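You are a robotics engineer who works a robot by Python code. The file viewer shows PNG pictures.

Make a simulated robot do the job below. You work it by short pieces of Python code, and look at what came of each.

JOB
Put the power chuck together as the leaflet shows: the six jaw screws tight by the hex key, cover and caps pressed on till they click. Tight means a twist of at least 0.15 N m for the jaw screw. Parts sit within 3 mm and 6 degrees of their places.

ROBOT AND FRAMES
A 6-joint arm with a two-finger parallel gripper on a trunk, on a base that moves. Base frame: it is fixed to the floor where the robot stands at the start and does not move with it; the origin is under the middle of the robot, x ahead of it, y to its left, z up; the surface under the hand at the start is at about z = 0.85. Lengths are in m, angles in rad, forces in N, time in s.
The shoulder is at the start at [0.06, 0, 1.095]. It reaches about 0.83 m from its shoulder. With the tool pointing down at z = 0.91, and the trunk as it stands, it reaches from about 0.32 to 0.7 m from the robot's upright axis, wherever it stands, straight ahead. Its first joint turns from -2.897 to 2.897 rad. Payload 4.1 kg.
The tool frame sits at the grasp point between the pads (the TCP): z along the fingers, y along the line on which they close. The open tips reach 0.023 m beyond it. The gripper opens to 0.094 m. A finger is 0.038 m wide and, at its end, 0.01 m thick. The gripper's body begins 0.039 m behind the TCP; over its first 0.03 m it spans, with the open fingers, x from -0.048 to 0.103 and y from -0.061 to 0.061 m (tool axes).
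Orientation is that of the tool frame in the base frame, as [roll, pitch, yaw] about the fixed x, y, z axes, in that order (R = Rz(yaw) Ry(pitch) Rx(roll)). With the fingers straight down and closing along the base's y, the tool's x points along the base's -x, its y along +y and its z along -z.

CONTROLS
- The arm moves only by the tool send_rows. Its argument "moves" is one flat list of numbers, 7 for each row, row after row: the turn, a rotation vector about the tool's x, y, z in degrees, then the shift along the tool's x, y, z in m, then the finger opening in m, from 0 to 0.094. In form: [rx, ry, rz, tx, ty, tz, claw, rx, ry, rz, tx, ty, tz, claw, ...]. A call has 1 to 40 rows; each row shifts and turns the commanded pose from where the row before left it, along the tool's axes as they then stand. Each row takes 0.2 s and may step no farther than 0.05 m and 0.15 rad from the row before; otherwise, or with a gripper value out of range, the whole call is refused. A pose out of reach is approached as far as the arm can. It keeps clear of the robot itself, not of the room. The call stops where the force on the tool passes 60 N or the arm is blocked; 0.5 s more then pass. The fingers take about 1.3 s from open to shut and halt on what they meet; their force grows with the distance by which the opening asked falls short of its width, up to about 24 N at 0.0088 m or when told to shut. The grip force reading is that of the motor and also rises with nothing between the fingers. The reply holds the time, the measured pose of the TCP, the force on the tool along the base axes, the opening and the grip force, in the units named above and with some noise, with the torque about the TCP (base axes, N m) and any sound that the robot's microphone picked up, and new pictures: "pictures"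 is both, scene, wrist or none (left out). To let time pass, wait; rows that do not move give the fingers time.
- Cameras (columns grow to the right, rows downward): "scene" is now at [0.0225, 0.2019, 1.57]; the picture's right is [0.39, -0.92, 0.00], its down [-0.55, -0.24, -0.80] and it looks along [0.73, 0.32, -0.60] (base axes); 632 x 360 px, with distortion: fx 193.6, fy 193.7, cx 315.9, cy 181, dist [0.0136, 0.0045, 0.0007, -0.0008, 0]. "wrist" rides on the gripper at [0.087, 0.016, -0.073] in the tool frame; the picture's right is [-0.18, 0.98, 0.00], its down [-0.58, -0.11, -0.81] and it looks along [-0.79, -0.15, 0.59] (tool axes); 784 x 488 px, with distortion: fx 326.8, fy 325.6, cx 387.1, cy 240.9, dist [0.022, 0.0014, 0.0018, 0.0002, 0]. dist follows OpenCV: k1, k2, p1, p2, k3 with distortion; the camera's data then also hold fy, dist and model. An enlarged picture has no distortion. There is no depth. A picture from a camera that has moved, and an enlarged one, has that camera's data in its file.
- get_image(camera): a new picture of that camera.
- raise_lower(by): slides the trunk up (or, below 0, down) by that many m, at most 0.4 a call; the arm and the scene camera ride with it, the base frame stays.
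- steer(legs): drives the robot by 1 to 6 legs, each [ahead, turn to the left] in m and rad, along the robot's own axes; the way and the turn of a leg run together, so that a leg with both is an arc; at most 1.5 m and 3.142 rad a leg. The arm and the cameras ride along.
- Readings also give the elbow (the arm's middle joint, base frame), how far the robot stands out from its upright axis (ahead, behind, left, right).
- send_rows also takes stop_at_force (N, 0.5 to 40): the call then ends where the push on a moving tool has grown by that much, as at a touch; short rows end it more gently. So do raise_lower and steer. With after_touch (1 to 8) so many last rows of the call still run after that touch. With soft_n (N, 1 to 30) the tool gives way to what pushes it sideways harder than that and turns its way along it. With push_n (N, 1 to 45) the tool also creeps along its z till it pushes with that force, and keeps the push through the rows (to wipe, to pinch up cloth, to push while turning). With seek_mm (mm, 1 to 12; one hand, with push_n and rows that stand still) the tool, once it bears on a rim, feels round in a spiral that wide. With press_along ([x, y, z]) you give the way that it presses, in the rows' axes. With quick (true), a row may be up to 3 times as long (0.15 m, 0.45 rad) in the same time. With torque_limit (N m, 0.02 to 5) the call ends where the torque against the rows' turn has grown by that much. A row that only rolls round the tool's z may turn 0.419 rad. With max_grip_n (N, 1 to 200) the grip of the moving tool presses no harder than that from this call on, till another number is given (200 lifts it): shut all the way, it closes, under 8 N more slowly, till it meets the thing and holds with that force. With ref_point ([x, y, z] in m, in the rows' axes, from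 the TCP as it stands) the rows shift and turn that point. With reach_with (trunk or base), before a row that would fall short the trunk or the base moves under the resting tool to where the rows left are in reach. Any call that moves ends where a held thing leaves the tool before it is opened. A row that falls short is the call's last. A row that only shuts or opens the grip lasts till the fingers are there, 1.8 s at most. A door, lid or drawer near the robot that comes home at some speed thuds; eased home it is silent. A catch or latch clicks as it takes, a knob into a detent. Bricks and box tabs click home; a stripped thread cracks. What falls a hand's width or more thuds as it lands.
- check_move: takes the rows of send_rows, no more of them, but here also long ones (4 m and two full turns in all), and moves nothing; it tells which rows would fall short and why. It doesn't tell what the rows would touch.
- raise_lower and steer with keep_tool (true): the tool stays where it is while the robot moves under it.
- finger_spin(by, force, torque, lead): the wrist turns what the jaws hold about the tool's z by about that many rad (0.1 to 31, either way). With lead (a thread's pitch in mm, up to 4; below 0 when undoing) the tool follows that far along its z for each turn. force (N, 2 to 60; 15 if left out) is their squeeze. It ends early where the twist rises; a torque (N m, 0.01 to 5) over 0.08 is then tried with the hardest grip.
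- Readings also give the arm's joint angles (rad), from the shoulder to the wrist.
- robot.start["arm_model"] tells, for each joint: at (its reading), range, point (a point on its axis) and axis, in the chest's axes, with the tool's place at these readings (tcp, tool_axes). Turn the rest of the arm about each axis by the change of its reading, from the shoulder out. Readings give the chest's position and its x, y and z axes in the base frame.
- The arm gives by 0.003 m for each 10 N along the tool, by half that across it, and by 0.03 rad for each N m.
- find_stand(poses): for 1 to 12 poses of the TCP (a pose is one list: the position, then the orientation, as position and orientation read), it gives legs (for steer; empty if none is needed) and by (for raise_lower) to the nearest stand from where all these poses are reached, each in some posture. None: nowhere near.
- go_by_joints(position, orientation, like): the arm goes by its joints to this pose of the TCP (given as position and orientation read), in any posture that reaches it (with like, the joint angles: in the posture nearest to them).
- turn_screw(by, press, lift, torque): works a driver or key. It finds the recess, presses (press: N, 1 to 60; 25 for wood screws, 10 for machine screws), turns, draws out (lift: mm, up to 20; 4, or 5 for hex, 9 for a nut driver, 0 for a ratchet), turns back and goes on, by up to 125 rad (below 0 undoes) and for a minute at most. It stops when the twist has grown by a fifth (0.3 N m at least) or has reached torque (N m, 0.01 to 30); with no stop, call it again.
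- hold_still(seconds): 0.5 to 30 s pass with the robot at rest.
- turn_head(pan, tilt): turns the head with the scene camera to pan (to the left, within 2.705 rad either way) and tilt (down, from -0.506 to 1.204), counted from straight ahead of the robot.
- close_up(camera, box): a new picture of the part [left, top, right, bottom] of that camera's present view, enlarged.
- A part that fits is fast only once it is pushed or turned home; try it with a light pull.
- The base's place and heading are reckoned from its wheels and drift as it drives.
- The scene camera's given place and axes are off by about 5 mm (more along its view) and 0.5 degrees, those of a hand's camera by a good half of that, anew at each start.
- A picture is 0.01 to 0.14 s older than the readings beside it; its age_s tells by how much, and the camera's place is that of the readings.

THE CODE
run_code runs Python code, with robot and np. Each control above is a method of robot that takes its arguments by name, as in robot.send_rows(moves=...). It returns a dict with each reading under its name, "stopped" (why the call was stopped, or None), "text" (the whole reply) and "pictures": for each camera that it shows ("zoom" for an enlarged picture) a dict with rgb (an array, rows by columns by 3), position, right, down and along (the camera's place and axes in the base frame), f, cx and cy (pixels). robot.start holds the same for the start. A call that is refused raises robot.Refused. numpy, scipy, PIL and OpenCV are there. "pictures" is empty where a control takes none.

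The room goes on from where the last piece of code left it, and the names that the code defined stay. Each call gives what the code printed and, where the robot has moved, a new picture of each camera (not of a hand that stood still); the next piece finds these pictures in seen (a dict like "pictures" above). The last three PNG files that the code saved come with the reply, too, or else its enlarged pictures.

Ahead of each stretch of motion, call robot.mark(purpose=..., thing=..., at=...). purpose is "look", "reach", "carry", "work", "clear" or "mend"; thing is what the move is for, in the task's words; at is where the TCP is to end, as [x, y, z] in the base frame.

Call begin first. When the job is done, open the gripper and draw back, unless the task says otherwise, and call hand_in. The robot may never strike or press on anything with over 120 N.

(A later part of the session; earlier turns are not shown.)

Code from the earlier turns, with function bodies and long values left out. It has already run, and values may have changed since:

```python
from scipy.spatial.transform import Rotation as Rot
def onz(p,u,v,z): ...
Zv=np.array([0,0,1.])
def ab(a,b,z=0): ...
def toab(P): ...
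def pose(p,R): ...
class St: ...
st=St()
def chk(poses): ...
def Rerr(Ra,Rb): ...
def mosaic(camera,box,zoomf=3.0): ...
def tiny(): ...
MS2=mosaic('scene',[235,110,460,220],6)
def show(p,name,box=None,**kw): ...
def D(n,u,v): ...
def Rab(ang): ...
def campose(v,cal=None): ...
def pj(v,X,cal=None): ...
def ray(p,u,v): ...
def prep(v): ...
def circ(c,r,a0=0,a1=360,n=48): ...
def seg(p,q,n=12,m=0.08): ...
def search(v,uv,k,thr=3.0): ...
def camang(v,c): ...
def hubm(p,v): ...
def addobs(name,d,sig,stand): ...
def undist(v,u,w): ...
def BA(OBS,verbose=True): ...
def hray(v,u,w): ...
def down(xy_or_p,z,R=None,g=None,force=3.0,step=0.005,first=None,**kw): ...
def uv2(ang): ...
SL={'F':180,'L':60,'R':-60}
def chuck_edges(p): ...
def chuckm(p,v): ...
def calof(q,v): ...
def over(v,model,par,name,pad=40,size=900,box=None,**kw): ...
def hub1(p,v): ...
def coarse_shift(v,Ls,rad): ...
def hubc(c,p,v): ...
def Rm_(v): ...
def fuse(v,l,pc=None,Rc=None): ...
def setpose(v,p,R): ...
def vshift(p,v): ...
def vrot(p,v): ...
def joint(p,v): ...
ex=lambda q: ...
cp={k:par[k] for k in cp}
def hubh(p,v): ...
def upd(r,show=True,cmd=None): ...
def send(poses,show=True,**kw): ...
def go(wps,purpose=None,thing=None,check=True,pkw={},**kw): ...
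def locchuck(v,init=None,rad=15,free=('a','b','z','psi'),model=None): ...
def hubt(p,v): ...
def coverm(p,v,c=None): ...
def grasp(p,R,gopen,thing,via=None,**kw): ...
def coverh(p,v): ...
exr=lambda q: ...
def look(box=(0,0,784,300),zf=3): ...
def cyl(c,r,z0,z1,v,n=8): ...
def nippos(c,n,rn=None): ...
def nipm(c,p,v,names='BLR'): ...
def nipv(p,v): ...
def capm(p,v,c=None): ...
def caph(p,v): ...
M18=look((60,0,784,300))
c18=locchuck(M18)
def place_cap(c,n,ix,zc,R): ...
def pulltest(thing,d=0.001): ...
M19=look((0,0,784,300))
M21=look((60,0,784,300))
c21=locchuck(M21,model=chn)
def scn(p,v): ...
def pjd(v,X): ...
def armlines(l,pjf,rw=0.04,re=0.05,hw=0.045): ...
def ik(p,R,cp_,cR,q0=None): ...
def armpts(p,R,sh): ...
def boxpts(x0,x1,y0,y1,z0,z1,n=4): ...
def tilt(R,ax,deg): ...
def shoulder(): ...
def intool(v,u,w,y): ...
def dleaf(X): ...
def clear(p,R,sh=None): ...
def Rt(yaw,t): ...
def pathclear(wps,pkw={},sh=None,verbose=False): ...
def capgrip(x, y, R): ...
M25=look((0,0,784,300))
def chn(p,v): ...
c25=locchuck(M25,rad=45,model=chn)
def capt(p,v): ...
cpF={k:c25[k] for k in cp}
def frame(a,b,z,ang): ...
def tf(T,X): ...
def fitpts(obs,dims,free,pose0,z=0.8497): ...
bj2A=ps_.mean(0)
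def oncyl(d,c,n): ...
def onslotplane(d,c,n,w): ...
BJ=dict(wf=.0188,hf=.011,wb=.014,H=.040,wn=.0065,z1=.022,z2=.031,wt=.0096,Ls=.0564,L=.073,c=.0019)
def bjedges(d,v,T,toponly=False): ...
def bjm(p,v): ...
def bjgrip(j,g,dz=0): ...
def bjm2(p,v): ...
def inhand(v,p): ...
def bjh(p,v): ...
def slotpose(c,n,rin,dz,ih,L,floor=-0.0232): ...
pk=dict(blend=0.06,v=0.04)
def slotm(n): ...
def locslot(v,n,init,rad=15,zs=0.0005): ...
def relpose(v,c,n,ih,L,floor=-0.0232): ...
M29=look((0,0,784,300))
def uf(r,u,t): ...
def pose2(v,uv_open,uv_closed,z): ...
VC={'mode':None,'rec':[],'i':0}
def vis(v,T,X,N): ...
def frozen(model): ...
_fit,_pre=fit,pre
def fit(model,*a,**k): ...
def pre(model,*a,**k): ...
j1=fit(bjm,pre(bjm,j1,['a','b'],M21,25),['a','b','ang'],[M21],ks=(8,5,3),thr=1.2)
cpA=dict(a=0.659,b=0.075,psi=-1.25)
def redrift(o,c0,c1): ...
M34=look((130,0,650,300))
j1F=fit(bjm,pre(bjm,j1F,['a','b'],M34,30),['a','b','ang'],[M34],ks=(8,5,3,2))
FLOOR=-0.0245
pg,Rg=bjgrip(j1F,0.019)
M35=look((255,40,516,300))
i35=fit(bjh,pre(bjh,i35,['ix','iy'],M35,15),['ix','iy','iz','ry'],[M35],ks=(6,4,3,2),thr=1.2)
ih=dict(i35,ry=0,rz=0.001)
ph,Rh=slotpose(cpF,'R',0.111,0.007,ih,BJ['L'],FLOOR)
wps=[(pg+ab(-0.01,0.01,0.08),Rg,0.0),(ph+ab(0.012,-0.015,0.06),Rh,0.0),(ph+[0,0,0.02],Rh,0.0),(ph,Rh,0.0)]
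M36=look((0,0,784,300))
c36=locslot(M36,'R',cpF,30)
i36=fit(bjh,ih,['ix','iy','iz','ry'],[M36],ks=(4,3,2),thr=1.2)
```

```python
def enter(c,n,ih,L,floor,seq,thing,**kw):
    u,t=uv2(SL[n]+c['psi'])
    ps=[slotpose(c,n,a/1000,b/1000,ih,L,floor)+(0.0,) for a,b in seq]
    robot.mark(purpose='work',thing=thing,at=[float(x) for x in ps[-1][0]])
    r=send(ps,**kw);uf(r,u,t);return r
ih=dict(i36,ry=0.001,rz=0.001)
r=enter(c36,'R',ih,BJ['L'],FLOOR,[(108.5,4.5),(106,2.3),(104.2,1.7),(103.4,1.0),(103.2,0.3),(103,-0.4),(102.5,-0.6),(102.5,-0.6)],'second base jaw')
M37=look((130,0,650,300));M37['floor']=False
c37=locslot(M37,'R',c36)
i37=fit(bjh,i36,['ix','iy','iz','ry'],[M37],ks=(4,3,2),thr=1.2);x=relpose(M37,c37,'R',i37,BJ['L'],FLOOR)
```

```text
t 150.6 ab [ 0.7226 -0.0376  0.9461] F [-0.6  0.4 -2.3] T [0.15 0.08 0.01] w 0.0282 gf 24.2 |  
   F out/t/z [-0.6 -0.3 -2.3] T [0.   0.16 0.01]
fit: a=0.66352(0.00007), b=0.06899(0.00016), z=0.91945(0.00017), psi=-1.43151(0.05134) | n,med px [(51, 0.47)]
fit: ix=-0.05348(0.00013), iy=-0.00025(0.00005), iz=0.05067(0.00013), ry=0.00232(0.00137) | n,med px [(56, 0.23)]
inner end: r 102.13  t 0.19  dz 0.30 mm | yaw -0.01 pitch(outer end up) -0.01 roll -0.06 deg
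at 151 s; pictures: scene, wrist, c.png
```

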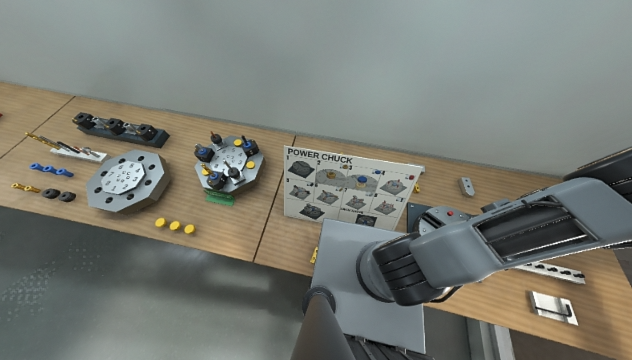

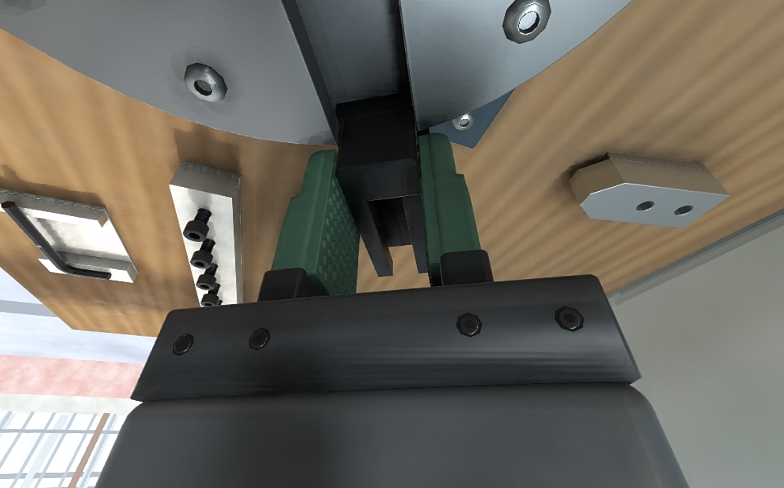

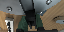

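```python
def slide(c,n,dist,thing,lift=0.0009,dt=0.0,force=9,over_=0.004):
    u,t=uv2(SL[n]+c['psi']);p0=st.p.copy()
    ds=np.r_[0.003,np.arange(0.008,dist-0.003,0.005),np.arange(dist-0.002,dist+over_+1e-6,0.002)]
    robot.mark(purpose='work',thing=thing,at=[float(x) for x in p0-u*dist])
    r=send([(p0-u*d+Zv*min(lift,d*0.2)+t*dt,st.R,0.0) for d in ds],stop_at_force=force);uf(r,u,t);print('   slid mm',((p0-st.mp)@u*1000).round(1));return r
r=slide(dict(psi=-1.45),'R',x[0]-0.0295,'second base jaw',lift=0.0011,dt=-0.0001)
M38=look((0,0,784,300));M38['floor']=False
c38=locslot(M38,'R',c37)
i38=fit(bjh,i37,['iy','iz'],[M38],ks=(4,3,2),thr=1.2);x=relpose(M38,c38,'R',i38,BJ['L'],FLOOR)
def inhand(v,p):
    T=np.eye(4);T[:3,:3]=v['tR']@Rot.from_rotvec([p.get('rx',0),p.get('ry',0),p.get('rz',0)]).as_matrix()@np.diag([1.,-1,-1] if p.get('flip') else [-1.,1,-1]);T[:3,3]=v['tp']+v['tR']@[p['ix'],p['iy'],p['iz']];return T
if abs(x[0]-0.0295)<0.0015:
    j2=redrift(dict(a=bj2A[0],b=bj2A[1],z=0.8497,ang=bj2A[2]),cpA,cpF)
    pg,_=bjgrip(j2,0.036);Rg=Rab(j2['ang']);print(toab(pg))
    robot.mark(purpose='clear',thing='second base jaw',at=[float(x) for x in st.p+[0,0,0.04]])
    r=send([(st.p,st.R,0.040)],show=False)
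    r=go([(st.p+[0,0,0.04],st.R,0.044),(pg+ab(0,0.04,0.08),Rg,0.046),(pg+[0,0,0.06],Rg,0.046)],'reach','third base jaw',pkw=dict(blend=0.04))
    M39=look((0,0,784,300))
    j2=fit(bjm,pre(bjm,j2,['a','b'],M39,30),['a','b','ang'],[M39],ks=(8,5,3,2))
    over(M39,bjm,j2,'a.png',size=1000,gamma=0.6,box=[500,0,1800,800])
```

```text
t 155.1 ab [0.6875 0.0266 0.9458] F [-0.1 -4.7 -7.1] T [-0.05  0.04  0.02] w 0.0282 gf 24.4 | stopped in row 18: the force on the tool changed by as much as was asked; the commanded pose now lies on the r 
   F out/t/z [ 4.1 -2.3 -7.1] T [-0.06 -0.02  0.02]
   slid mm 72.7
fit: a=0.66380(0.00005), b=0.06895(0.00009), z=0.91976(0.00004), psi=-1.39614(0.06130) | n,med px [(69, 0.34)]
fit: iy=-0.00026(0.00003), iz=0.05067(0.00005) | n,med px [(54, 0.2)]
inner end: r 29.40  t 0.06  dz -0.15 mm | yaw -0.38 pitch(outer end up) 0.51 roll -0.30 deg
[ 0.7005 -0.1657  0.8992]
t 158.4 ab [ 0.7007 -0.1659  0.9562] F [-0.1 -0.3 -0.2] T [ 0.   -0.02 -0.01] w 0.0449 gf 0.0 |  
   meas-cmd mm [ 0.3 -0.3 -3. ] deg [ 0.62  0.1  -0.02] q [1.178, 0.817, 0.0, 1.531, 0.009, 0.803, 0.62]
fit: a=0.71053(0.00005), b=-0.12993(0.00005), ang=76.98554(0.09204) | n,med px [(85, 0.44)]
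at 158 s; pictures: scene, wrist, c.png, a.png
```

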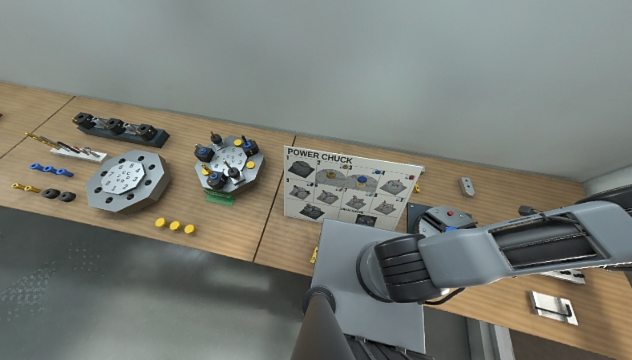

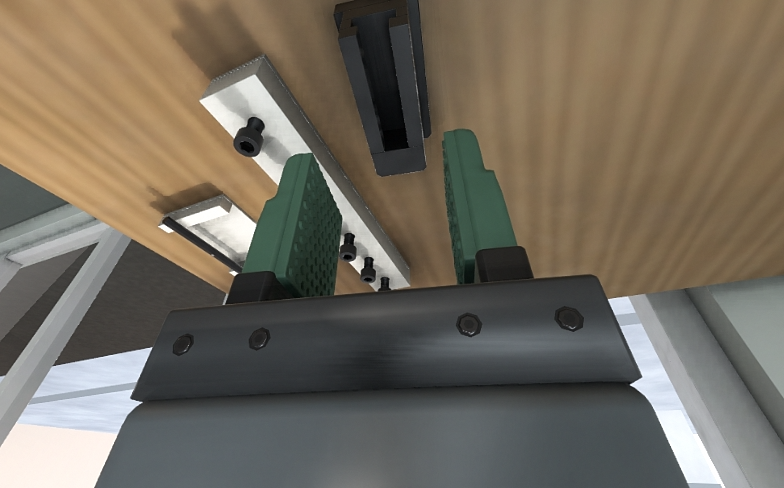

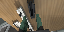

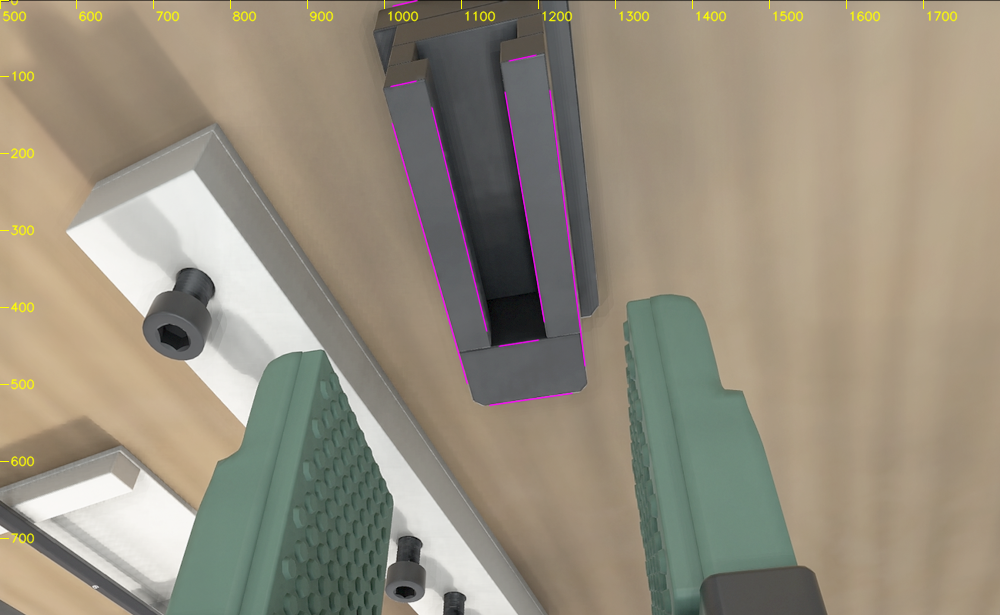

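```python
pg,_=bjgrip(j2,0.036);Rg=Rab(j2['ang'])
r=grasp(pg,Rg,0.042,'third base jaw')
M40=look((255,20,516,300))
i40=dict(ix=0.037,iy=0,iz=0.0495,rx=0,ry=0,rz=0,flip=1)
i40=fit(bjh,pre(bjh,i40,['ix','iy'],M40,15),['ix','iy','iz','ry'],[M40],ks=(6,4,3,2),thr=1.2)
print('tool tilt at pick',Rerr(Rg,st.R).round(2), 'TCP z',st.p[2])
over(M40,bjh,i40,'b.png',size=600,gamma=0.5,pad=60)
ih=dict(i40,ry=0.002,rz=0.001)
ph,Rh=slotpose(cpF,'F',0.115,0.065,ih,BJ['L'],FLOOR);print(toab(ph))
r=go([(pg+[0,0,0.10],Rg,0.0),(ph+ab(0.24,0),Rh,0.0)],'carry','third base jaw',pkw=dict(blend=0.05))
robot.mark(purpose='carry',thing='third base jaw',at=[float(x) for x in ph])
r=upd(robot.steer(legs=[[-0.24,0]]));print(toab(r['chest position']),r['robot x, y, heading'])
M41=look((0,0,784,300))
c41=locchuck(M41,cpF,rad=40)
over(M41,chuckm,c41,'a.png',size=1100,gamma=0.7,box=[400,0,1900,850])
```

```text
t 160.3 ab [ 0.7026 -0.1653  0.9006] F [ 0.8 -0.4  0.3] T [ 0.06 -0.07  0.  ] w 0.0279 gf 24.1 |  
fit: ix=0.03668(0.00009), iy=-0.00026(0.00004), iz=0.05110(0.00012), ry=0.00112(0.00135) | n,med px [(62, 0.45)]
tool tilt at pick [-0.09  0.27  0.27] TCP z 0.9000881924107571
[0.5114 0.0729 1.0114]
t 164.2 ab [0.7507 0.0734 1.0121] F [-0.  -0.1 -4.8] T [0.03 0.05 0.  ] w 0.0279 gf 24.3 |  
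   meas-cmd mm [-0.8  0.5  0.7] deg [-0.03 -0.45 -0.13] q [0.764, 0.286, 0.0, 2.255, 0.005, 0.592, -0.737]
t 166.0 ab [0.5168 0.0732 1.0117] F [ 0.4 -0.4 -5.9] T [-0.01  0.04  0.02] w 0.0279 gf 23.9 |  
[0.2058 0.3101 1.1567] [0.0555, 0.3699, 0.441]
fit: a=0.66719(0.00025), b=0.06874(0.00009), z=0.91990(0.00019), psi=-1.41475(0.06613) | n,med px [(87, 0.5)]
at 166 s; pictures: scene, wrist, b.png, c.png, a.png
```

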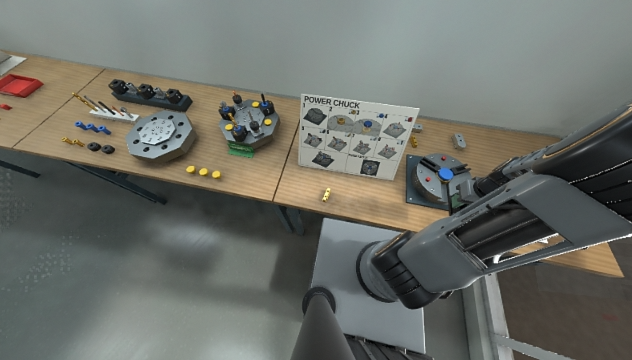

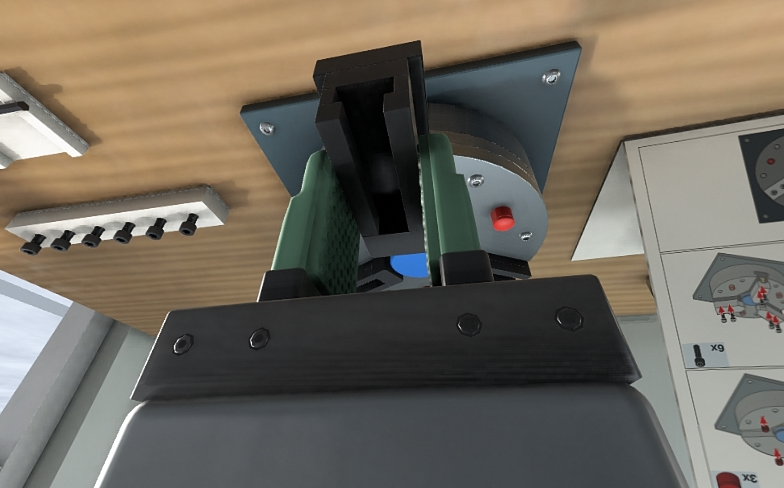

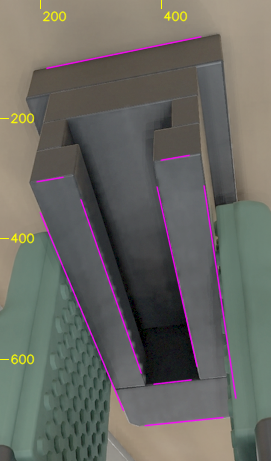

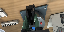

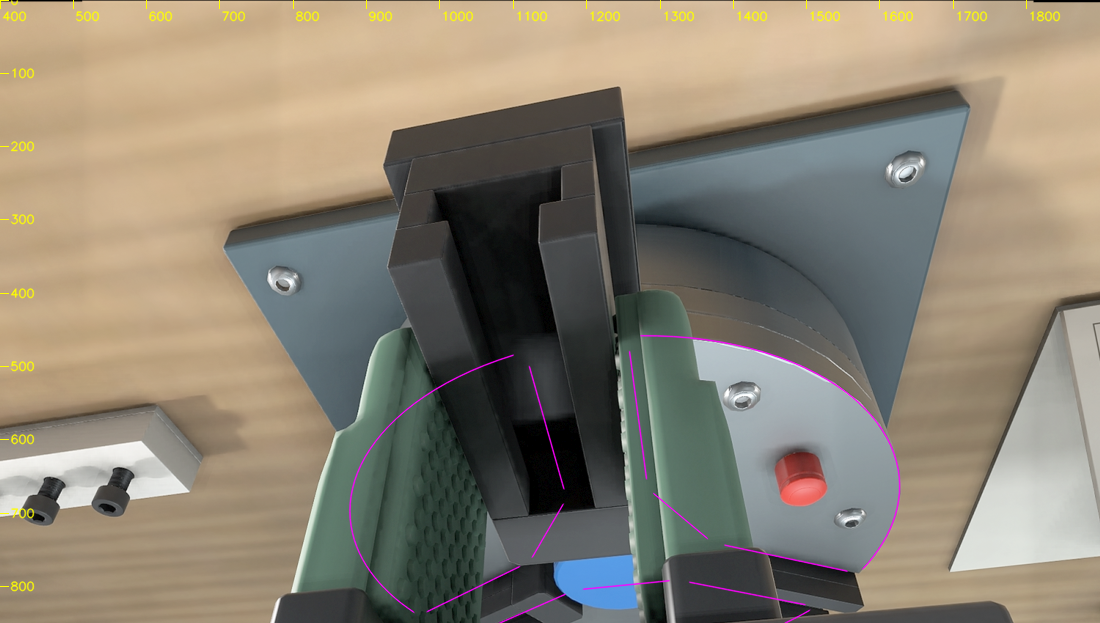

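```python
PL=dict(ph=0.120,pz=0.060,pt=0.010)
def platem(c,v,d=None):
    d=d or PL;T=frame(c['a'],c['b'],c['z'],c['psi']);h=d['ph'];E=[]
    for k in range(4):
        Rk=Rot.from_rotvec([0,0,k*np.pi/2]).as_matrix();top=seg([h,-h,-d['pz']],[h,h,-d['pz']],24,0.03)@Rk.T
        if vis(v,T,top,[Rk[:,0]]): E.append(tf(T,top-Zv*d['pt']))
        else: E.append(tf(T,top-Zv*0.0005))
    return E
CV={M25['id']:c25,M18['id']:c18,M36['id']:c36,M21['id']:c21}
PL=fit(lambda p,v:platem(CV[v['id']],v,p),PL,['ph','pz'],[M25,M18,M36,M21],ks=(6,4,2))
def chp(p,v): return chuckm(p,v)+platem(p,v)
def locall(v,init,rad=20,psis=0.1):
    q=pre(chp,init,['a','b'],v,rad);return fit(chp,q,['a','b','z','psi'],[v],ks=(5,3,2),prior={'z':(0.9197,0.0002),'psi':(init['psi'],psis)})
c41=locall(M41,dict(c41,psi=-1.45),10)
i41=fit(bjh,i40,['ix','iy','iz','ry'],[M41],ks=(4,3,2),thr=1.2);ih=dict(i41,ry=0.002,rz=0.001)
ph,Rh=slotpose(c41,'F',0.110,0.006,ih,BJ['L'],FLOOR)
r=go([(ph,Rh,0.0)],'carry','third base jaw',pkw=dict(v=0.025))
M42=look((0,0,784,300))
c42=locall(M42,c41,15)
i42=fit(bjh,ih,['ix','iy','iz','ry'],[M42],ks=(4,3,2),thr=1.2);x=relpose(M42,c42,'F',dict(i42,ry=0.002),BJ['L'],FLOOR)
over(M42,lambda p,v:chp(c42,v)+bjh(i42,v),c42,'a.png',size=1200,gamma=0.7,box=[300,0,2100,880])
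```

```text
fit: ph=0.12022(0.00006), pz=0.05899(0.00013) | n,med px [(36, 0.58), (13, 1.02), (12, 0.47), (15, 0.38)]
fit: a=0.66736(0.00009), b=0.06899(0.00006), z=0.91970(0.00009), psi=-1.47083(0.03407) | n,med px [(133, 0.34)]
fit: ix=0.03672(0.00010), iy=-0.00019(0.00004), iz=0.05093(0.00013), ry=0.00030(0.00151) | n,med px [(70, 0.58)]
t 167.1 ab [0.5209 0.0726 0.9537] F [-0.4  1.3 -5.4] T [-0.02  0.01  0.02] w 0.0279 gf 23.6 |  
   meas-cmd mm [-0.2 -0.4  1.5] deg [-0.02 -0.32  0.13] q [0.754, 0.461, 0.0, 2.241, 0.007, 0.431, -0.735]
fit: a=0.66703(0.00007), b=0.06898(0.00005), z=0.91966(0.00007), psi=-1.49520(0.03324) | n,med px [(79, 0.2)]
fit: ix=0.03671(0.00009), iy=-0.00015(0.00004), iz=0.05094(0.00013), ry=0.00024(0.00143) | n,med px [(67, 0.58)]
inner end: r 109.40  t 0.11  dz 6.86 mm | yaw 0.14 pitch(outer end up) -0.33 roll 0.16 deg
at 167 s; pictures: scene, wrist, c.png, a.png
```

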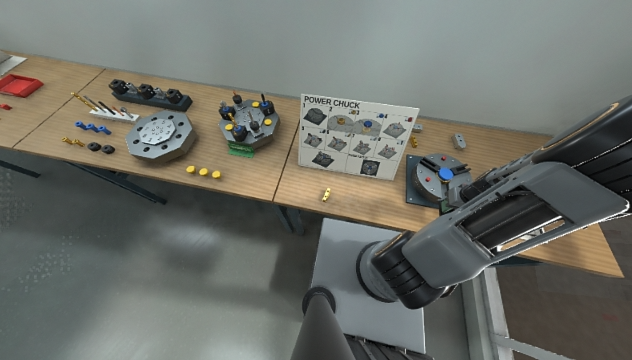

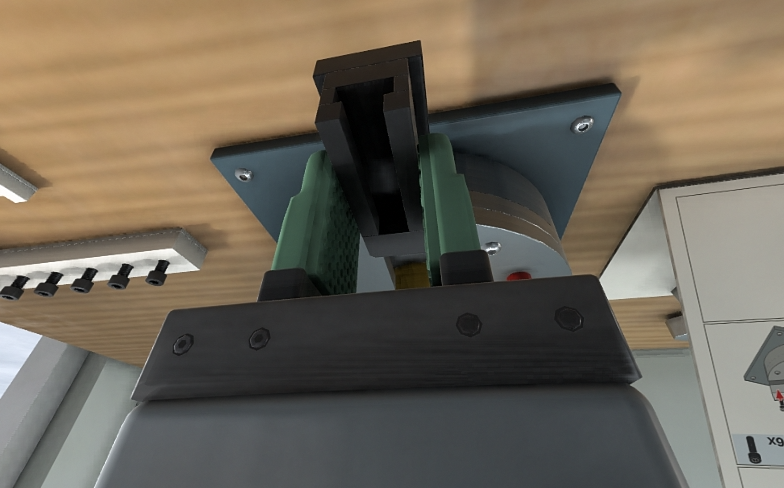

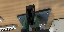

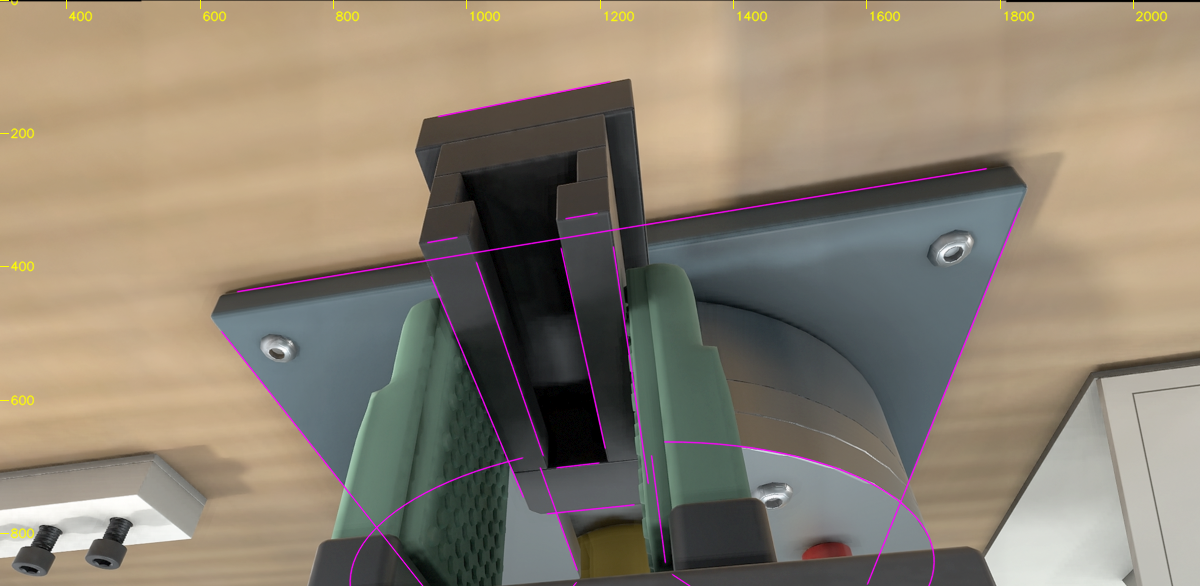

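```python
ih=dict(i42,ry=0.001,rz=0.001)
r=enter(c42,'F',ih,BJ['L'],FLOOR,[(107.5,4.3),(105.8,2.4),(104.2,1.8),(103.4,1.1),(103.2,0.4),(103,-0.3),(102.5,-0.6),(102.5,-0.6)],'third base jaw')
M43=look((0,0,784,300))
c43=locall(M43,c42,15)
i43=fit(bjh,ih,['ix','iy','iz','ry'],[M43],ks=(4,3,2),thr=1.2);x=relpose(M43,c43,'F',i43,BJ['L'],FLOOR)
```

```text
t 168.8 ab [0.5281 0.0737 0.9469] F [-2.9 -0.2 -0.5] T [-0.07 -0.07 -0.04] w 0.0279 gf 23.9 |  
   F out/t/z [ 2.9  0.2 -0.5] T [ 0.06  0.07 -0.04]
fit: a=0.66766(0.00007), b=0.06900(0.00005), z=0.91963(0.00007), psi=-1.44880(0.03350) | n,med px [(75, 0.19)]
fit: ix=0.03671(0.00009), iy=-0.00016(0.00004), iz=0.05093(0.00012), ry=0.00064(0.00135) | n,med px [(69, 0.5)]
inner end: r 103.80  t -0.73  dz 0.37 mm | yaw 0.09 pitch(outer end up) 0.01 roll -0.14 deg
at 169 s; pictures: scene, wrist, c.png
```

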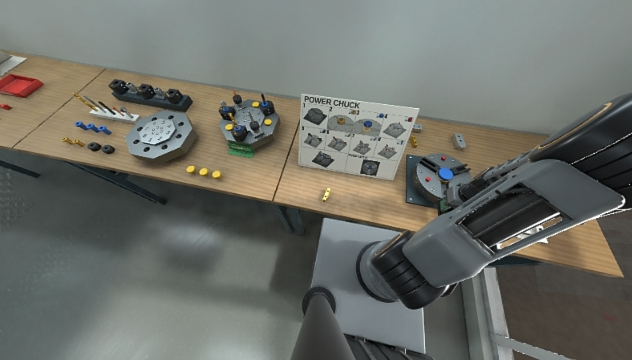

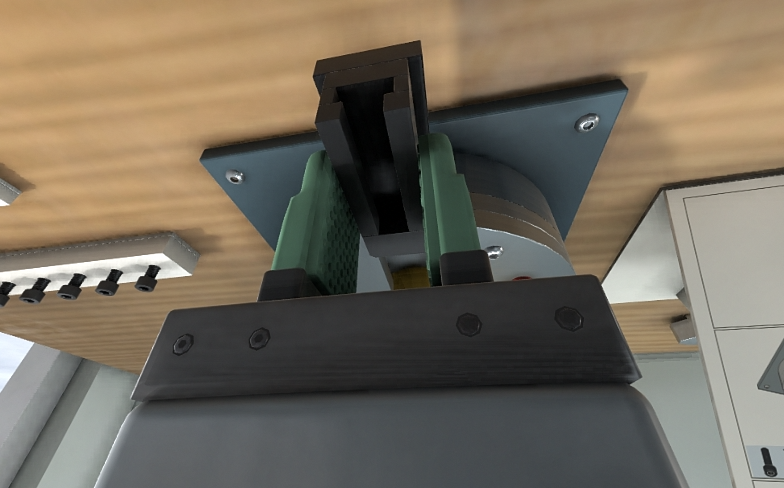

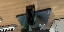

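```python
u,t=uv2(SL['F']-1.46);p0=st.p.copy();dist=x[0]-0.0295
ds=np.r_[0.0008,0.003,np.arange(0.008,dist-0.003,0.005),np.arange(dist-0.002,dist+0.0041,0.002)]
robot.mark(purpose='work',thing='third base jaw',at=[float(x) for x in p0-u*dist])
r=send([(p0-u*d+Zv*min(0.0011,max(0,d-0.003)*0.2)+t*0.0006,st.R,0.0) for d in ds],stop_at_force=9);uf(r,u,t);print('   slid mm',((p0-st.mp)@u*1000).round(1))
M44=look((0,0,784,300))
c44=locall(M44,c43,15)
i44=fit(bjh,i43,['ix','iy','iz','ry'],[M44],ks=(4,3,2),thr=1.2);x=relpose(M44,c44,'F',i44,BJ['L'],FLOOR)
```

```text
t 172.0 ab [0.5792 0.0704 0.9472] F [-1.1  0.4 -2.7] T [-0.01 -0.09  0.02] w 0.0279 gf 24.3 | stopped in row 13: the force on the tool changed by as much as was asked; the commanded pose now lies on the r 
   F out/t/z [ 1.1 -0.4 -2.7] T [0.01 0.09 0.02]
   slid mm 51.6
fit: a=0.66750(0.00004), b=0.06905(0.00003), z=0.92004(0.00005), psi=-1.48117(0.03276) | n,med px [(129, 0.39)]
fit: ix=0.03669(0.00009), iy=-0.00002(0.00004), iz=0.05093(0.00013), ry=-0.00110(0.00134) | n,med px [(70, 0.48)]
inner end: r 52.81  t 0.42  dz 0.58 mm | yaw 0.15 pitch(outer end up) 0.02 roll -0.13 deg
at 172 s; pictures: scene, wrist, c.png
```

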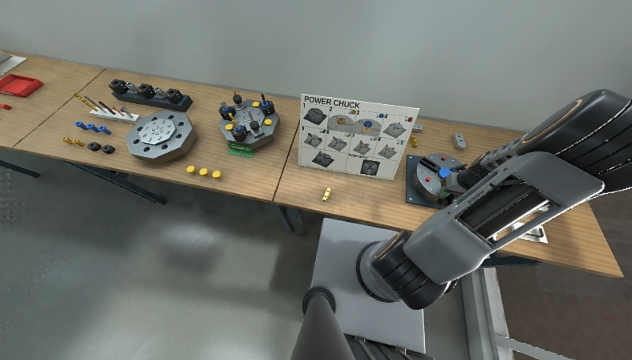

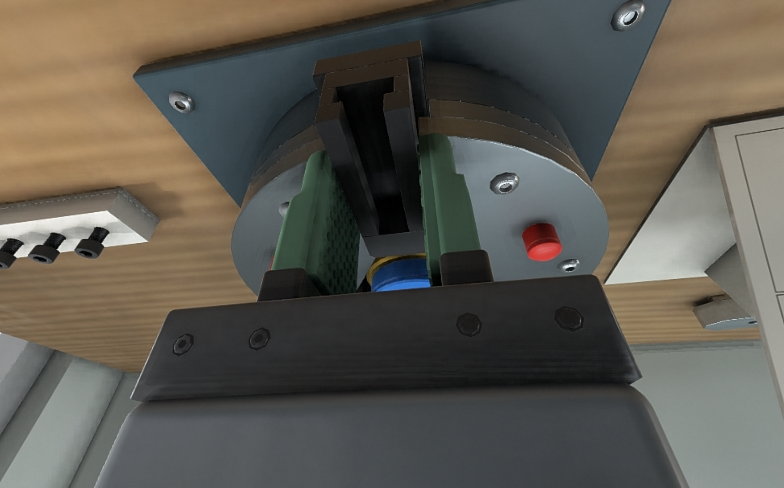

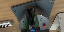

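```python
r=slide(dict(psi=-1.47),'F',x[0]-0.0295,'third base jaw',lift=0.0,dt=-0.0005,force=10)
M45=look((0,0,784,300))
c45=locall(M45,c44,15)
i45=fit(bjh,i44,['ix','iy','iz','ry'],[M45],ks=(4,3,2),thr=1.2);x=relpose(M45,c45,'F',i45,BJ['L'],FLOOR)
```

```text
t 174.3 ab [0.603  0.07   0.9466] F [-5.  -0.2  0.4] T [-0.11 -0.02 -0.01] w 0.0279 gf 23.7 | stopped in row 8: the force on the tool changed by as much as was asked; the commanded pose now lies on the ro 
   F out/t/z [5.  0.3 0.4] T [ 0.11  0.02 -0.01]
   slid mm 24.4
fit: a=0.66738(0.00003), b=0.06851(0.00003), z=0.91952(0.00004), psi=-1.51109(0.02835) | n,med px [(130, 0.41)]
fit: ix=0.03669(0.00011), iy=-0.00001(0.00004), iz=0.05093(0.00014), ry=-0.00185(0.00147) | n,med px [(67, 0.5)]
inner end: r 28.65  t 0.01  dz 0.50 mm | yaw 0.04 pitch(outer end up) 0.17 roll 0.05 deg
at 174 s; pictures: scene, wrist, c.png
```

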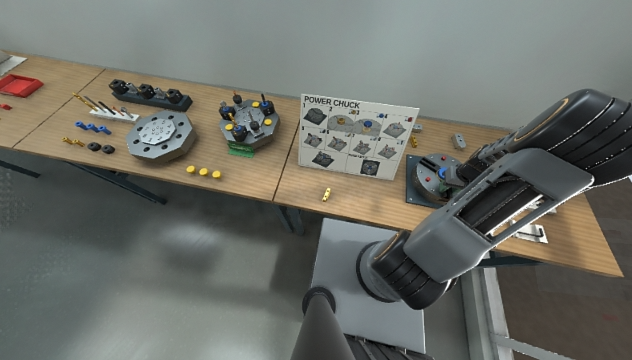

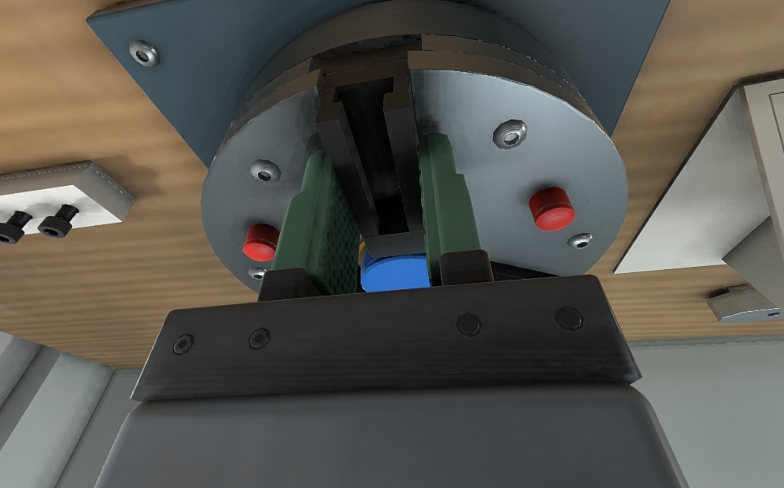

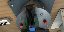

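```python
cpK=dict(cp,a=0.6674,b=0.0688,z=0.9197,psi=-1.49)
h1=toab(onz(M19,1557,240,0.872));h2=toab(onz(M19,1632,16,0.872));print(h1,h2)
t1=redrift(dict(a=(h1[0]+h2[0])/2,b=(h1[1]+h2[1])/2,z=0.8497,ang=np.degrees(np.arctan2(h2[1]-h1[1],h2[0]-h1[0]))),cpA,cpK);print(t1)
robot.mark(purpose='clear',thing='third base jaw',at=[float(x) for x in st.p+[0,0,0.04]])
r=send([(st.p-ab(0.0004,0),st.R,0.040)],show=False)
r=go([(st.p+[0,0,0.045],st.R,0.04),(ab(0.56,0.3,0.995),Rab(175),0.03),(ab(t1['a'],t1['b'],0.94),Rab(t1['ang']),0.03)],'reach','T-nut',pkw=dict(blend=0.05))
M46=look((130,0,650,300))
show(M46,'a.png',box=[560,60,960,500],size=800);show(M29,'b.png',box=[570,430,770,700],size=700)
```

```text
[0.5212 0.5198 0.872 ] [0.497  0.5244 0.872 ]
{'a': np.float64(0.5193875972071138), 'b': np.float64(0.5165120915309026), 'z': 0.8497, 'ang': np.float64(169.1235043024315)}
t 178.7 ab [0.5208 0.5169 0.9397] F [0.  0.3 0.7] T [ 0.02  0.02 -0.02] w 0.0297 gf 0.0 |  
   meas-cmd mm [ 1.4  0.3 -0.3] deg [ 0.02  0.06 -0.03] q [-0.677, 0.471, 0.0, 2.306, 0.003, 0.367, 0.867]
at 179 s; pictures: scene, wrist, c.png, a.png, b.png
```

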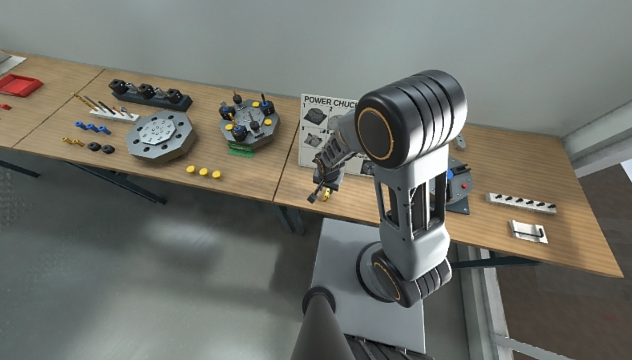

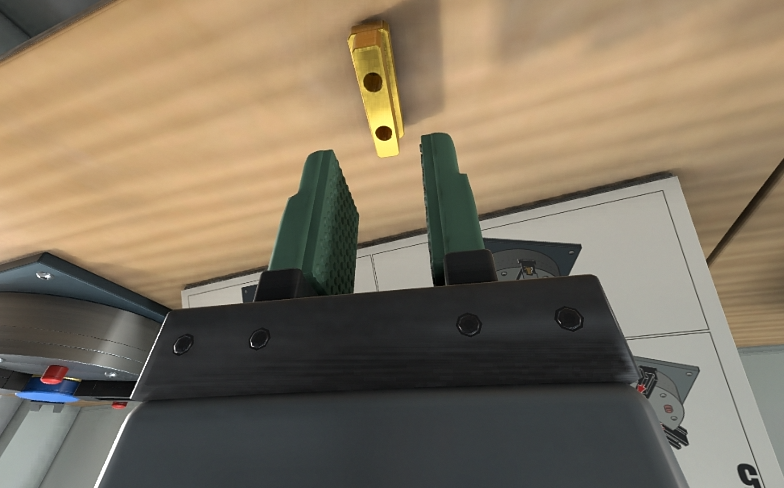

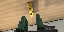

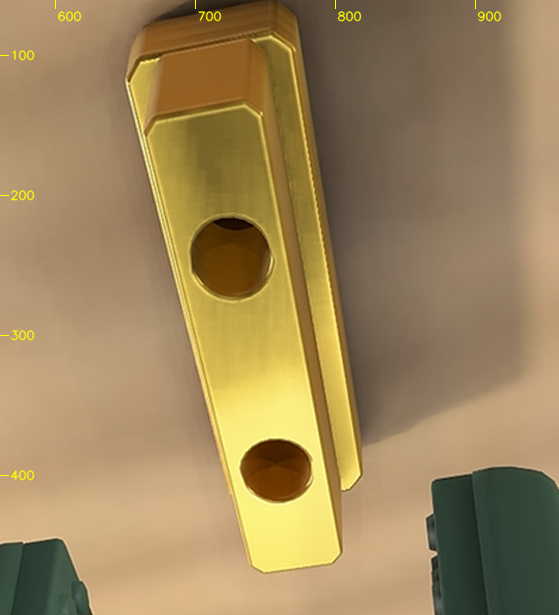

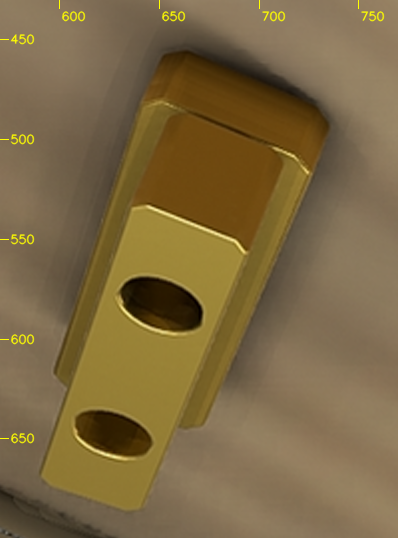

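```python
pa={'-c,wn,H':(145,135),'0,wn-c,H':(160,118),'0,-wn+c,H':(247,102),'-c,-wn,H':(263,112),'-L+c,wn,H':(251,567),'-L,wn-c,H':(264,573),'-L,-wn+c,H':(334,564),'-L+c,-wn,H':(342,553),'-h1,0,H':(231.5,257.5),'-h2,0,H':(276.5,470.5),'-c2,wf,hf':(127,84),'0,wf-c2,hf':(143,58),'0,-wf+c2,hf':(277,34),'-c2,-wf,hf':(296,50),'-L+c2,-wf,hf':(361,479),'0,wf-c2,0':(148,22),'0,-wf+c2,0':(276,1)}
pb={'-c,wn,H':(133,208),'0,wn-c,H':(148,204),'0,-wn+c,H':(238,240),'-c,-wn,H':(248,252),'-L+c,wn,H':(41,479),'-L,-wn+c,H':(128,510),'-L+c,-wn,H':(139,510),'-h1,0,H':(160,305),'-h2,0,H':(113,435),'-c2,wf,hf':(142,103),'0,wf-c2,hf':(163,100),'0,-wf+c2,hf':(298,157),'-c2,-wf,hf':(309,173),'-L+c2,-wf,hf':(203,426),'-L+c2,wf,hf':(54,371),'0,wf-c2,0':(189,50),'0,-wf+c2,0':(319,108),'-c2,wf,0':(165,55),'-c2,-wf,0':(329,124)}
TN=dict(wn=.006,wf=.009,hf=.008,H=.022,L=.054,h1=.014,h2=.04,c=.0015,c2=.0018)
pA,dA=fitpts([('a',pa)],TN,list(TN),(0.493,0.522,169));pB,dB=fitpts([('b',pb)],TN,list(TN),(0.835,0.146,195))
```

```text
poses [[  0.4886   0.5209 168.0525]] rms 0.86 {'wn': np.float64(5.78), 'wf': np.float64(8.81), 'hf': np.float64(8.85), 'H': np.float64(23.03), 'L': np.float64(55.3), 'h1': np.float64(14.52), 'h2': np.float64(40.56), 'c': np.float64(1.35), 'c2': np.float64(1.9)}
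poses [[  0.8358   0.1472 193.6195]] rms 0.52 {'wn': np.float64(5.61), 'wf': np.float64(8.82), 'hf': np.float64(8.14), 'H': np.float64(22.79), 'L': np.float64(55.06), 'h1': np.float64(14.65), 'h2': np.float64(40.73), 'c': np.float64(1.12), 'c2': np.float64(1.83)}
at 179 s; pictures: none, as the robot has not moved
```

```python
TN=dict(wn=.0058,wf=.0088,hf=.0082,H=.023,L=.055,h1=.0145,h2=.0405,c=.0013,c2=.0019,hr=.0042)
def tnedges(d,v,T,held=False):
    wn,wf,hf,H,L,c,c2=[d[k] for k in('wn','wf','hf','H','L','c','c2')];E=[]
    E+=[circ([-d['h1'],0,H],d['hr'],n=24),circ([-d['h2'],0,H],d['hr'],n=24)]
    for s in(1,-1): E.append(seg([-c,s*wn,H],[-L+c,s*wn,H],14))
    for x,n in((0,1),(-L,-1)):
        E.append(seg([x,wn-c,H],[x,-wn+c,H],5,.12))
        X=seg([x,wf-c2,0],[x,-wf+c2,0],7,.1)
        if vis(v,T,X,[(n,0,0)]): E+=[X,X+[0,0,hf]]
    if not held:
        for s in(1,-1):
            X=seg([-c2,s*wf,hf],[-L+c2,s*wf,hf],10)
            if vis(v,T,X,[(0,s,0)]): E.append(X)
    return [tf(T,X) for X in E]
def tnm(p,v): return tnedges(dict(TN,**{k:p[k] for k in TN if k in p}),v,frame(p['a'],p['b'],p['z'],p['ang']))
def tnh(p,v): return tnedges(TN,v,inhand(v,p),True)
t1=dict(a=pA[0,0],b=pA[0,1],z=0.8497,ang=pA[0,2])
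tt=fit(tnm,dict(t1,**TN),['a','b','z','ang','hr','wn','H','hf'],[M46],ks=(4,3,2));TN['hr']=tt['hr']
t1=fit(tnm,t1,['a','b','ang'],[M46],ks=(4,3,2))
def tngrip(j,g,flip): return tf(frame(j['a'],j['b'],0.8497,j['ang']),[-TN['L']+g,0,0.0193+0.023])[0],Rab(j['ang']+(0 if flip else 180))
pg,Rg=tngrip(t1,0.0275,True)
r=grasp(pg,Rg,0.024,'T-nut')
M47=look((290,60,490,290),4)
i47=dict(ix=0.0275,iy=0,iz=0.0423,rx=0,ry=0,rz=0,flip=1)
i47=fit(tnh,pre(tnh,i47,['ix','iy'],M47,20),['ix','iy','iz','ry'],[M47],ks=(6,4,3,2),thr=1.2)
print('tool tilt at pick',Rerr(Rg,st.R).round(2),'TCP over table',st.p[2]-0.8497)
over(M47,tnh,i47,'a.png',size=700,pad=80)
```

```text
fit: a=0.48892(0.00012), b=0.52044(0.00008), z=0.84836(0.00041), ang=168.30054(0.11429), hr=0.00430(0.00004), wn=0.00576(0.00004), H=0.02386(0.00022), hf=0.00872(0.00022) | n,med px [(108, 0.16)]
fit: a=0.48866(0.00004), b=0.52054(0.00007), ang=168.27730(0.12868) | n,med px [(104, 0.44)]
t 180.2 ab [0.5177 0.5153 0.8926] F [-0.1 -0.2  0.8] T [-0.04  0.01  0.05] w 0.0119 gf 24.3 |  
fit: ix=0.02760(0.00010), iy=-0.00000(0.00004), iz=0.04150(0.00013), ry=0.00320(0.00163) | n,med px [(72, 0.38)]
tool tilt at pick [ 0.05 -0.08 -0.04] TCP over table 0.042368518747179174
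at 180 s; pictures: scene, wrist, c.png, a.png
```

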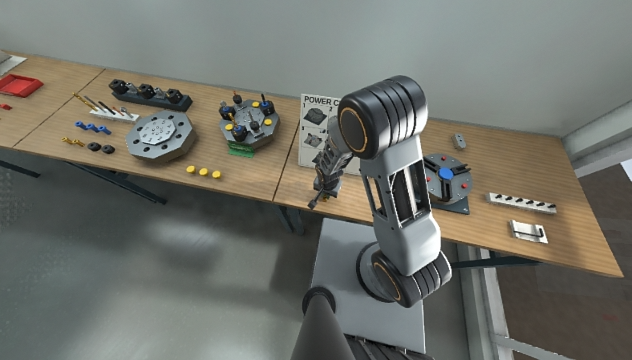

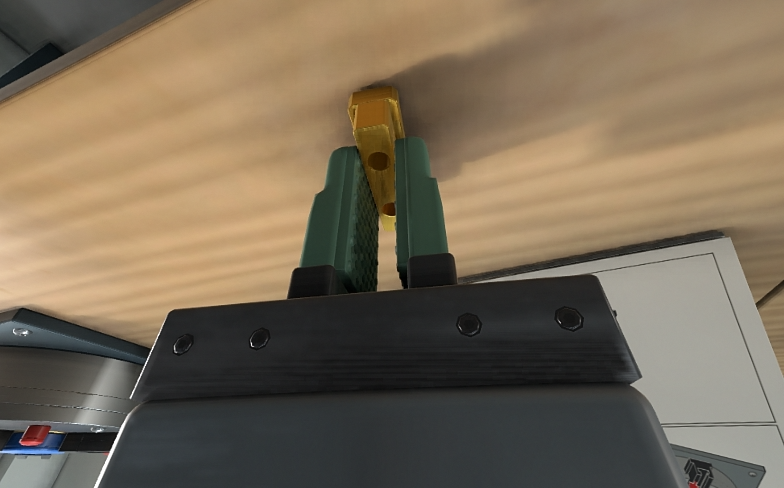

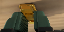

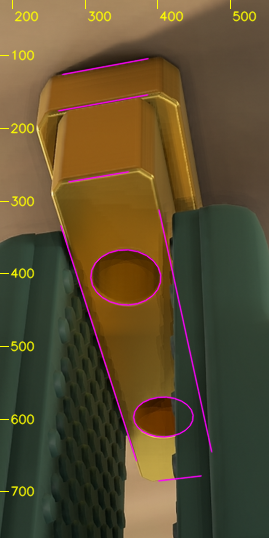

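```python
TN.update(H=0.0236,hf=0.0086)
i47=fit(tnh,i47,['ix','iy','iz','ry'],[M47],ks=(4,3,2),thr=1.2)
TFL=FLOOR+0.022
ih=dict(i47,ry=0.001,rz=0.001)
ph,Rh=slotpose(cpK,'F',0.108,0.007,ih,TN['L'],TFL)
r=go([(pg+[0,0,0.08],Rg,0.0),(ph+ab(-0.005,0.04,0.03),Rh,0.0),(ph,Rh,0.0)],'carry','T-nut',pkw=dict(blend=0.04))
M48=look((0,0,784,300))
c48=locall(M48,cpK,25)
i48=fit(tnh,pre(tnh,ih,['ix','iy'],M48,6),['ix','iy','iz','ry'],[M48],ks=(4,3,2),thr=1.2);x=relpose(M48,c48,'F',i48,TN['L'],TFL)
def bjin(c,n,q): 
    u,t=uv2(SL[n]+c['psi']);T=frame(c['a'],c['b'],c['z']+FLOOR+q.get('jz',0),SL[n]+c['psi']+q.get('jy',0));T[:3,3]+=u*(q['jr']+BJ['L'])+t*q['jt'];return T
JQ={'F':dict(jr=0.02865,jt=0.0),'L':dict(jr=0.0295,jt=0.0),'R':dict(jr=0.0294,jt=0.0)}
over(M48,lambda p,v:chp(c48,v)+tnh(i48,v)+bjedges(BJ,v,bjin(c48,'F',JQ['F']),True),c48,'a.png',size=1100,gamma=0.7,box=[600,100,1800,880])
```

```text
fit: ix=0.02704(0.00010), iy=-0.00015(0.00004), iz=0.04260(0.00013), ry=0.00325(0.00177) | n,med px [(70, 0.44)]
t 183.7 ab [0.5303 0.0711 0.9665] F [-0.7 -0.3 -1.5] T [ 0.01 -0.    0.  ] w 0.0119 gf 24.4 |  
   meas-cmd mm [-1.1 -1.4 -0.3] deg [0.47 0.02 0.04] q [0.742, 0.44, 0.0, 2.211, 0.014, 0.49, -0.724]
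fit: a=0.66743(0.00005), b=0.06849(0.00004), z=0.91961(0.00006), psi=-1.45310(0.02905) | n,med px [(126, 0.24)]
fit: ix=0.02686(0.00012), iy=-0.00008(0.00005), iz=0.04268(0.00017), ry=0.00326(0.00250) | n,med px [(72, 0.48)]
inner end: r 108.94  t 0.15  dz 6.79 mm | yaw -0.07 pitch(outer end up) -0.08 roll -0.33 deg
at 184 s; pictures: scene, wrist, c.png, a.png
```

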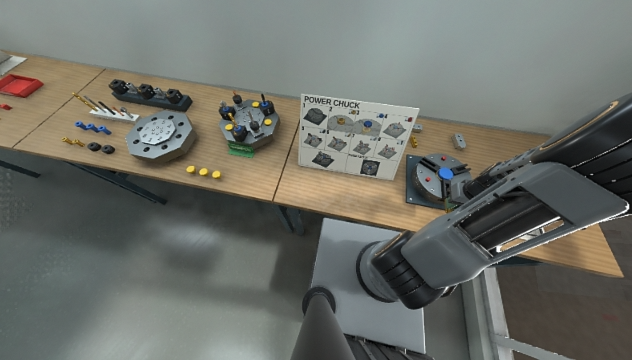

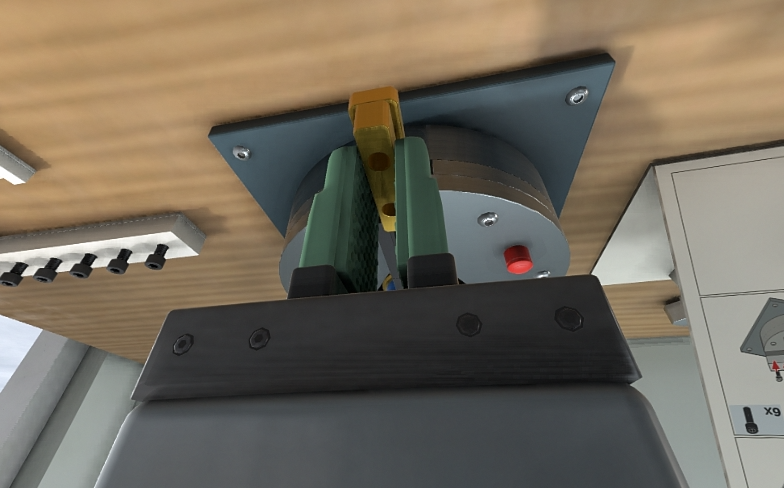

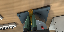

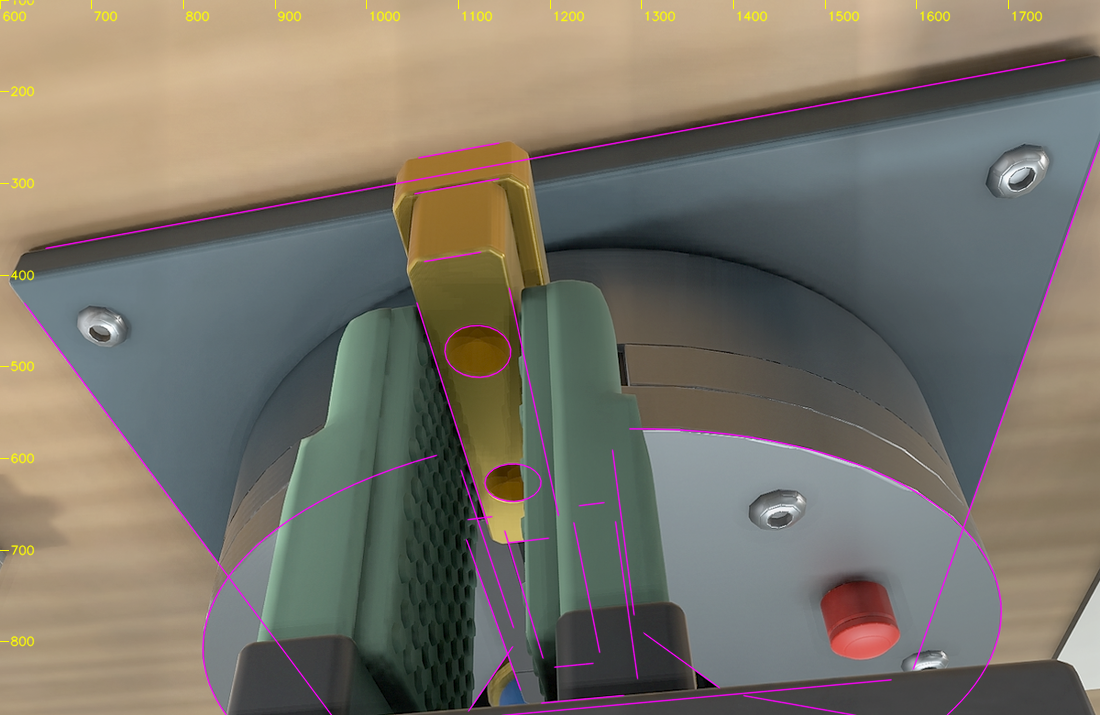

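```python
ih=dict(i48,ry=0.002,rz=0.001,iy=0)
r=enter(c48,'F',ih,TN['L'],TFL,[(106,4.3),(103.3,2.6),(101.5,2.0),(100.4,1.5),(100.3,1.0),(100.2,0.5),(100.1,0.0),(100,-0.5),(100,-0.5)],'T-nut')
M49=look((0,0,784,300))
c49=locall(M49,c48,15)
i49=fit(tnh,i48,['ix','iy','iz','ry'],[M49],ks=(4,3,2),thr=1.2);x=relpose(M49,c49,'F',i49,TN['L'],TFL)
```

```text
t 185.5 ab [0.5408 0.0722 0.9608] F [ 0.4 -0.3 -1.3] T [ 0.02  0.01 -0.01] w 0.0119 gf 23.9 |  
   F out/t/z [-0.4  0.3 -1.3] T [-0.02 -0.01 -0.01]
fit: a=0.66736(0.00005), b=0.06880(0.00004), z=0.92010(0.00006), psi=-1.41284(0.02841) | n,med px [(110, 0.23)]
fit: ix=0.02691(0.00013), iy=-0.00001(0.00005), iz=0.04266(0.00017), ry=0.00377(0.00260) | n,med px [(70, 0.42)]
inner end: r 99.32  t -0.01  dz -0.08 mm | yaw -0.16 pitch(outer end up) 0.01 roll 0.27 deg
at 186 s; pictures: scene, wrist, c.png
```

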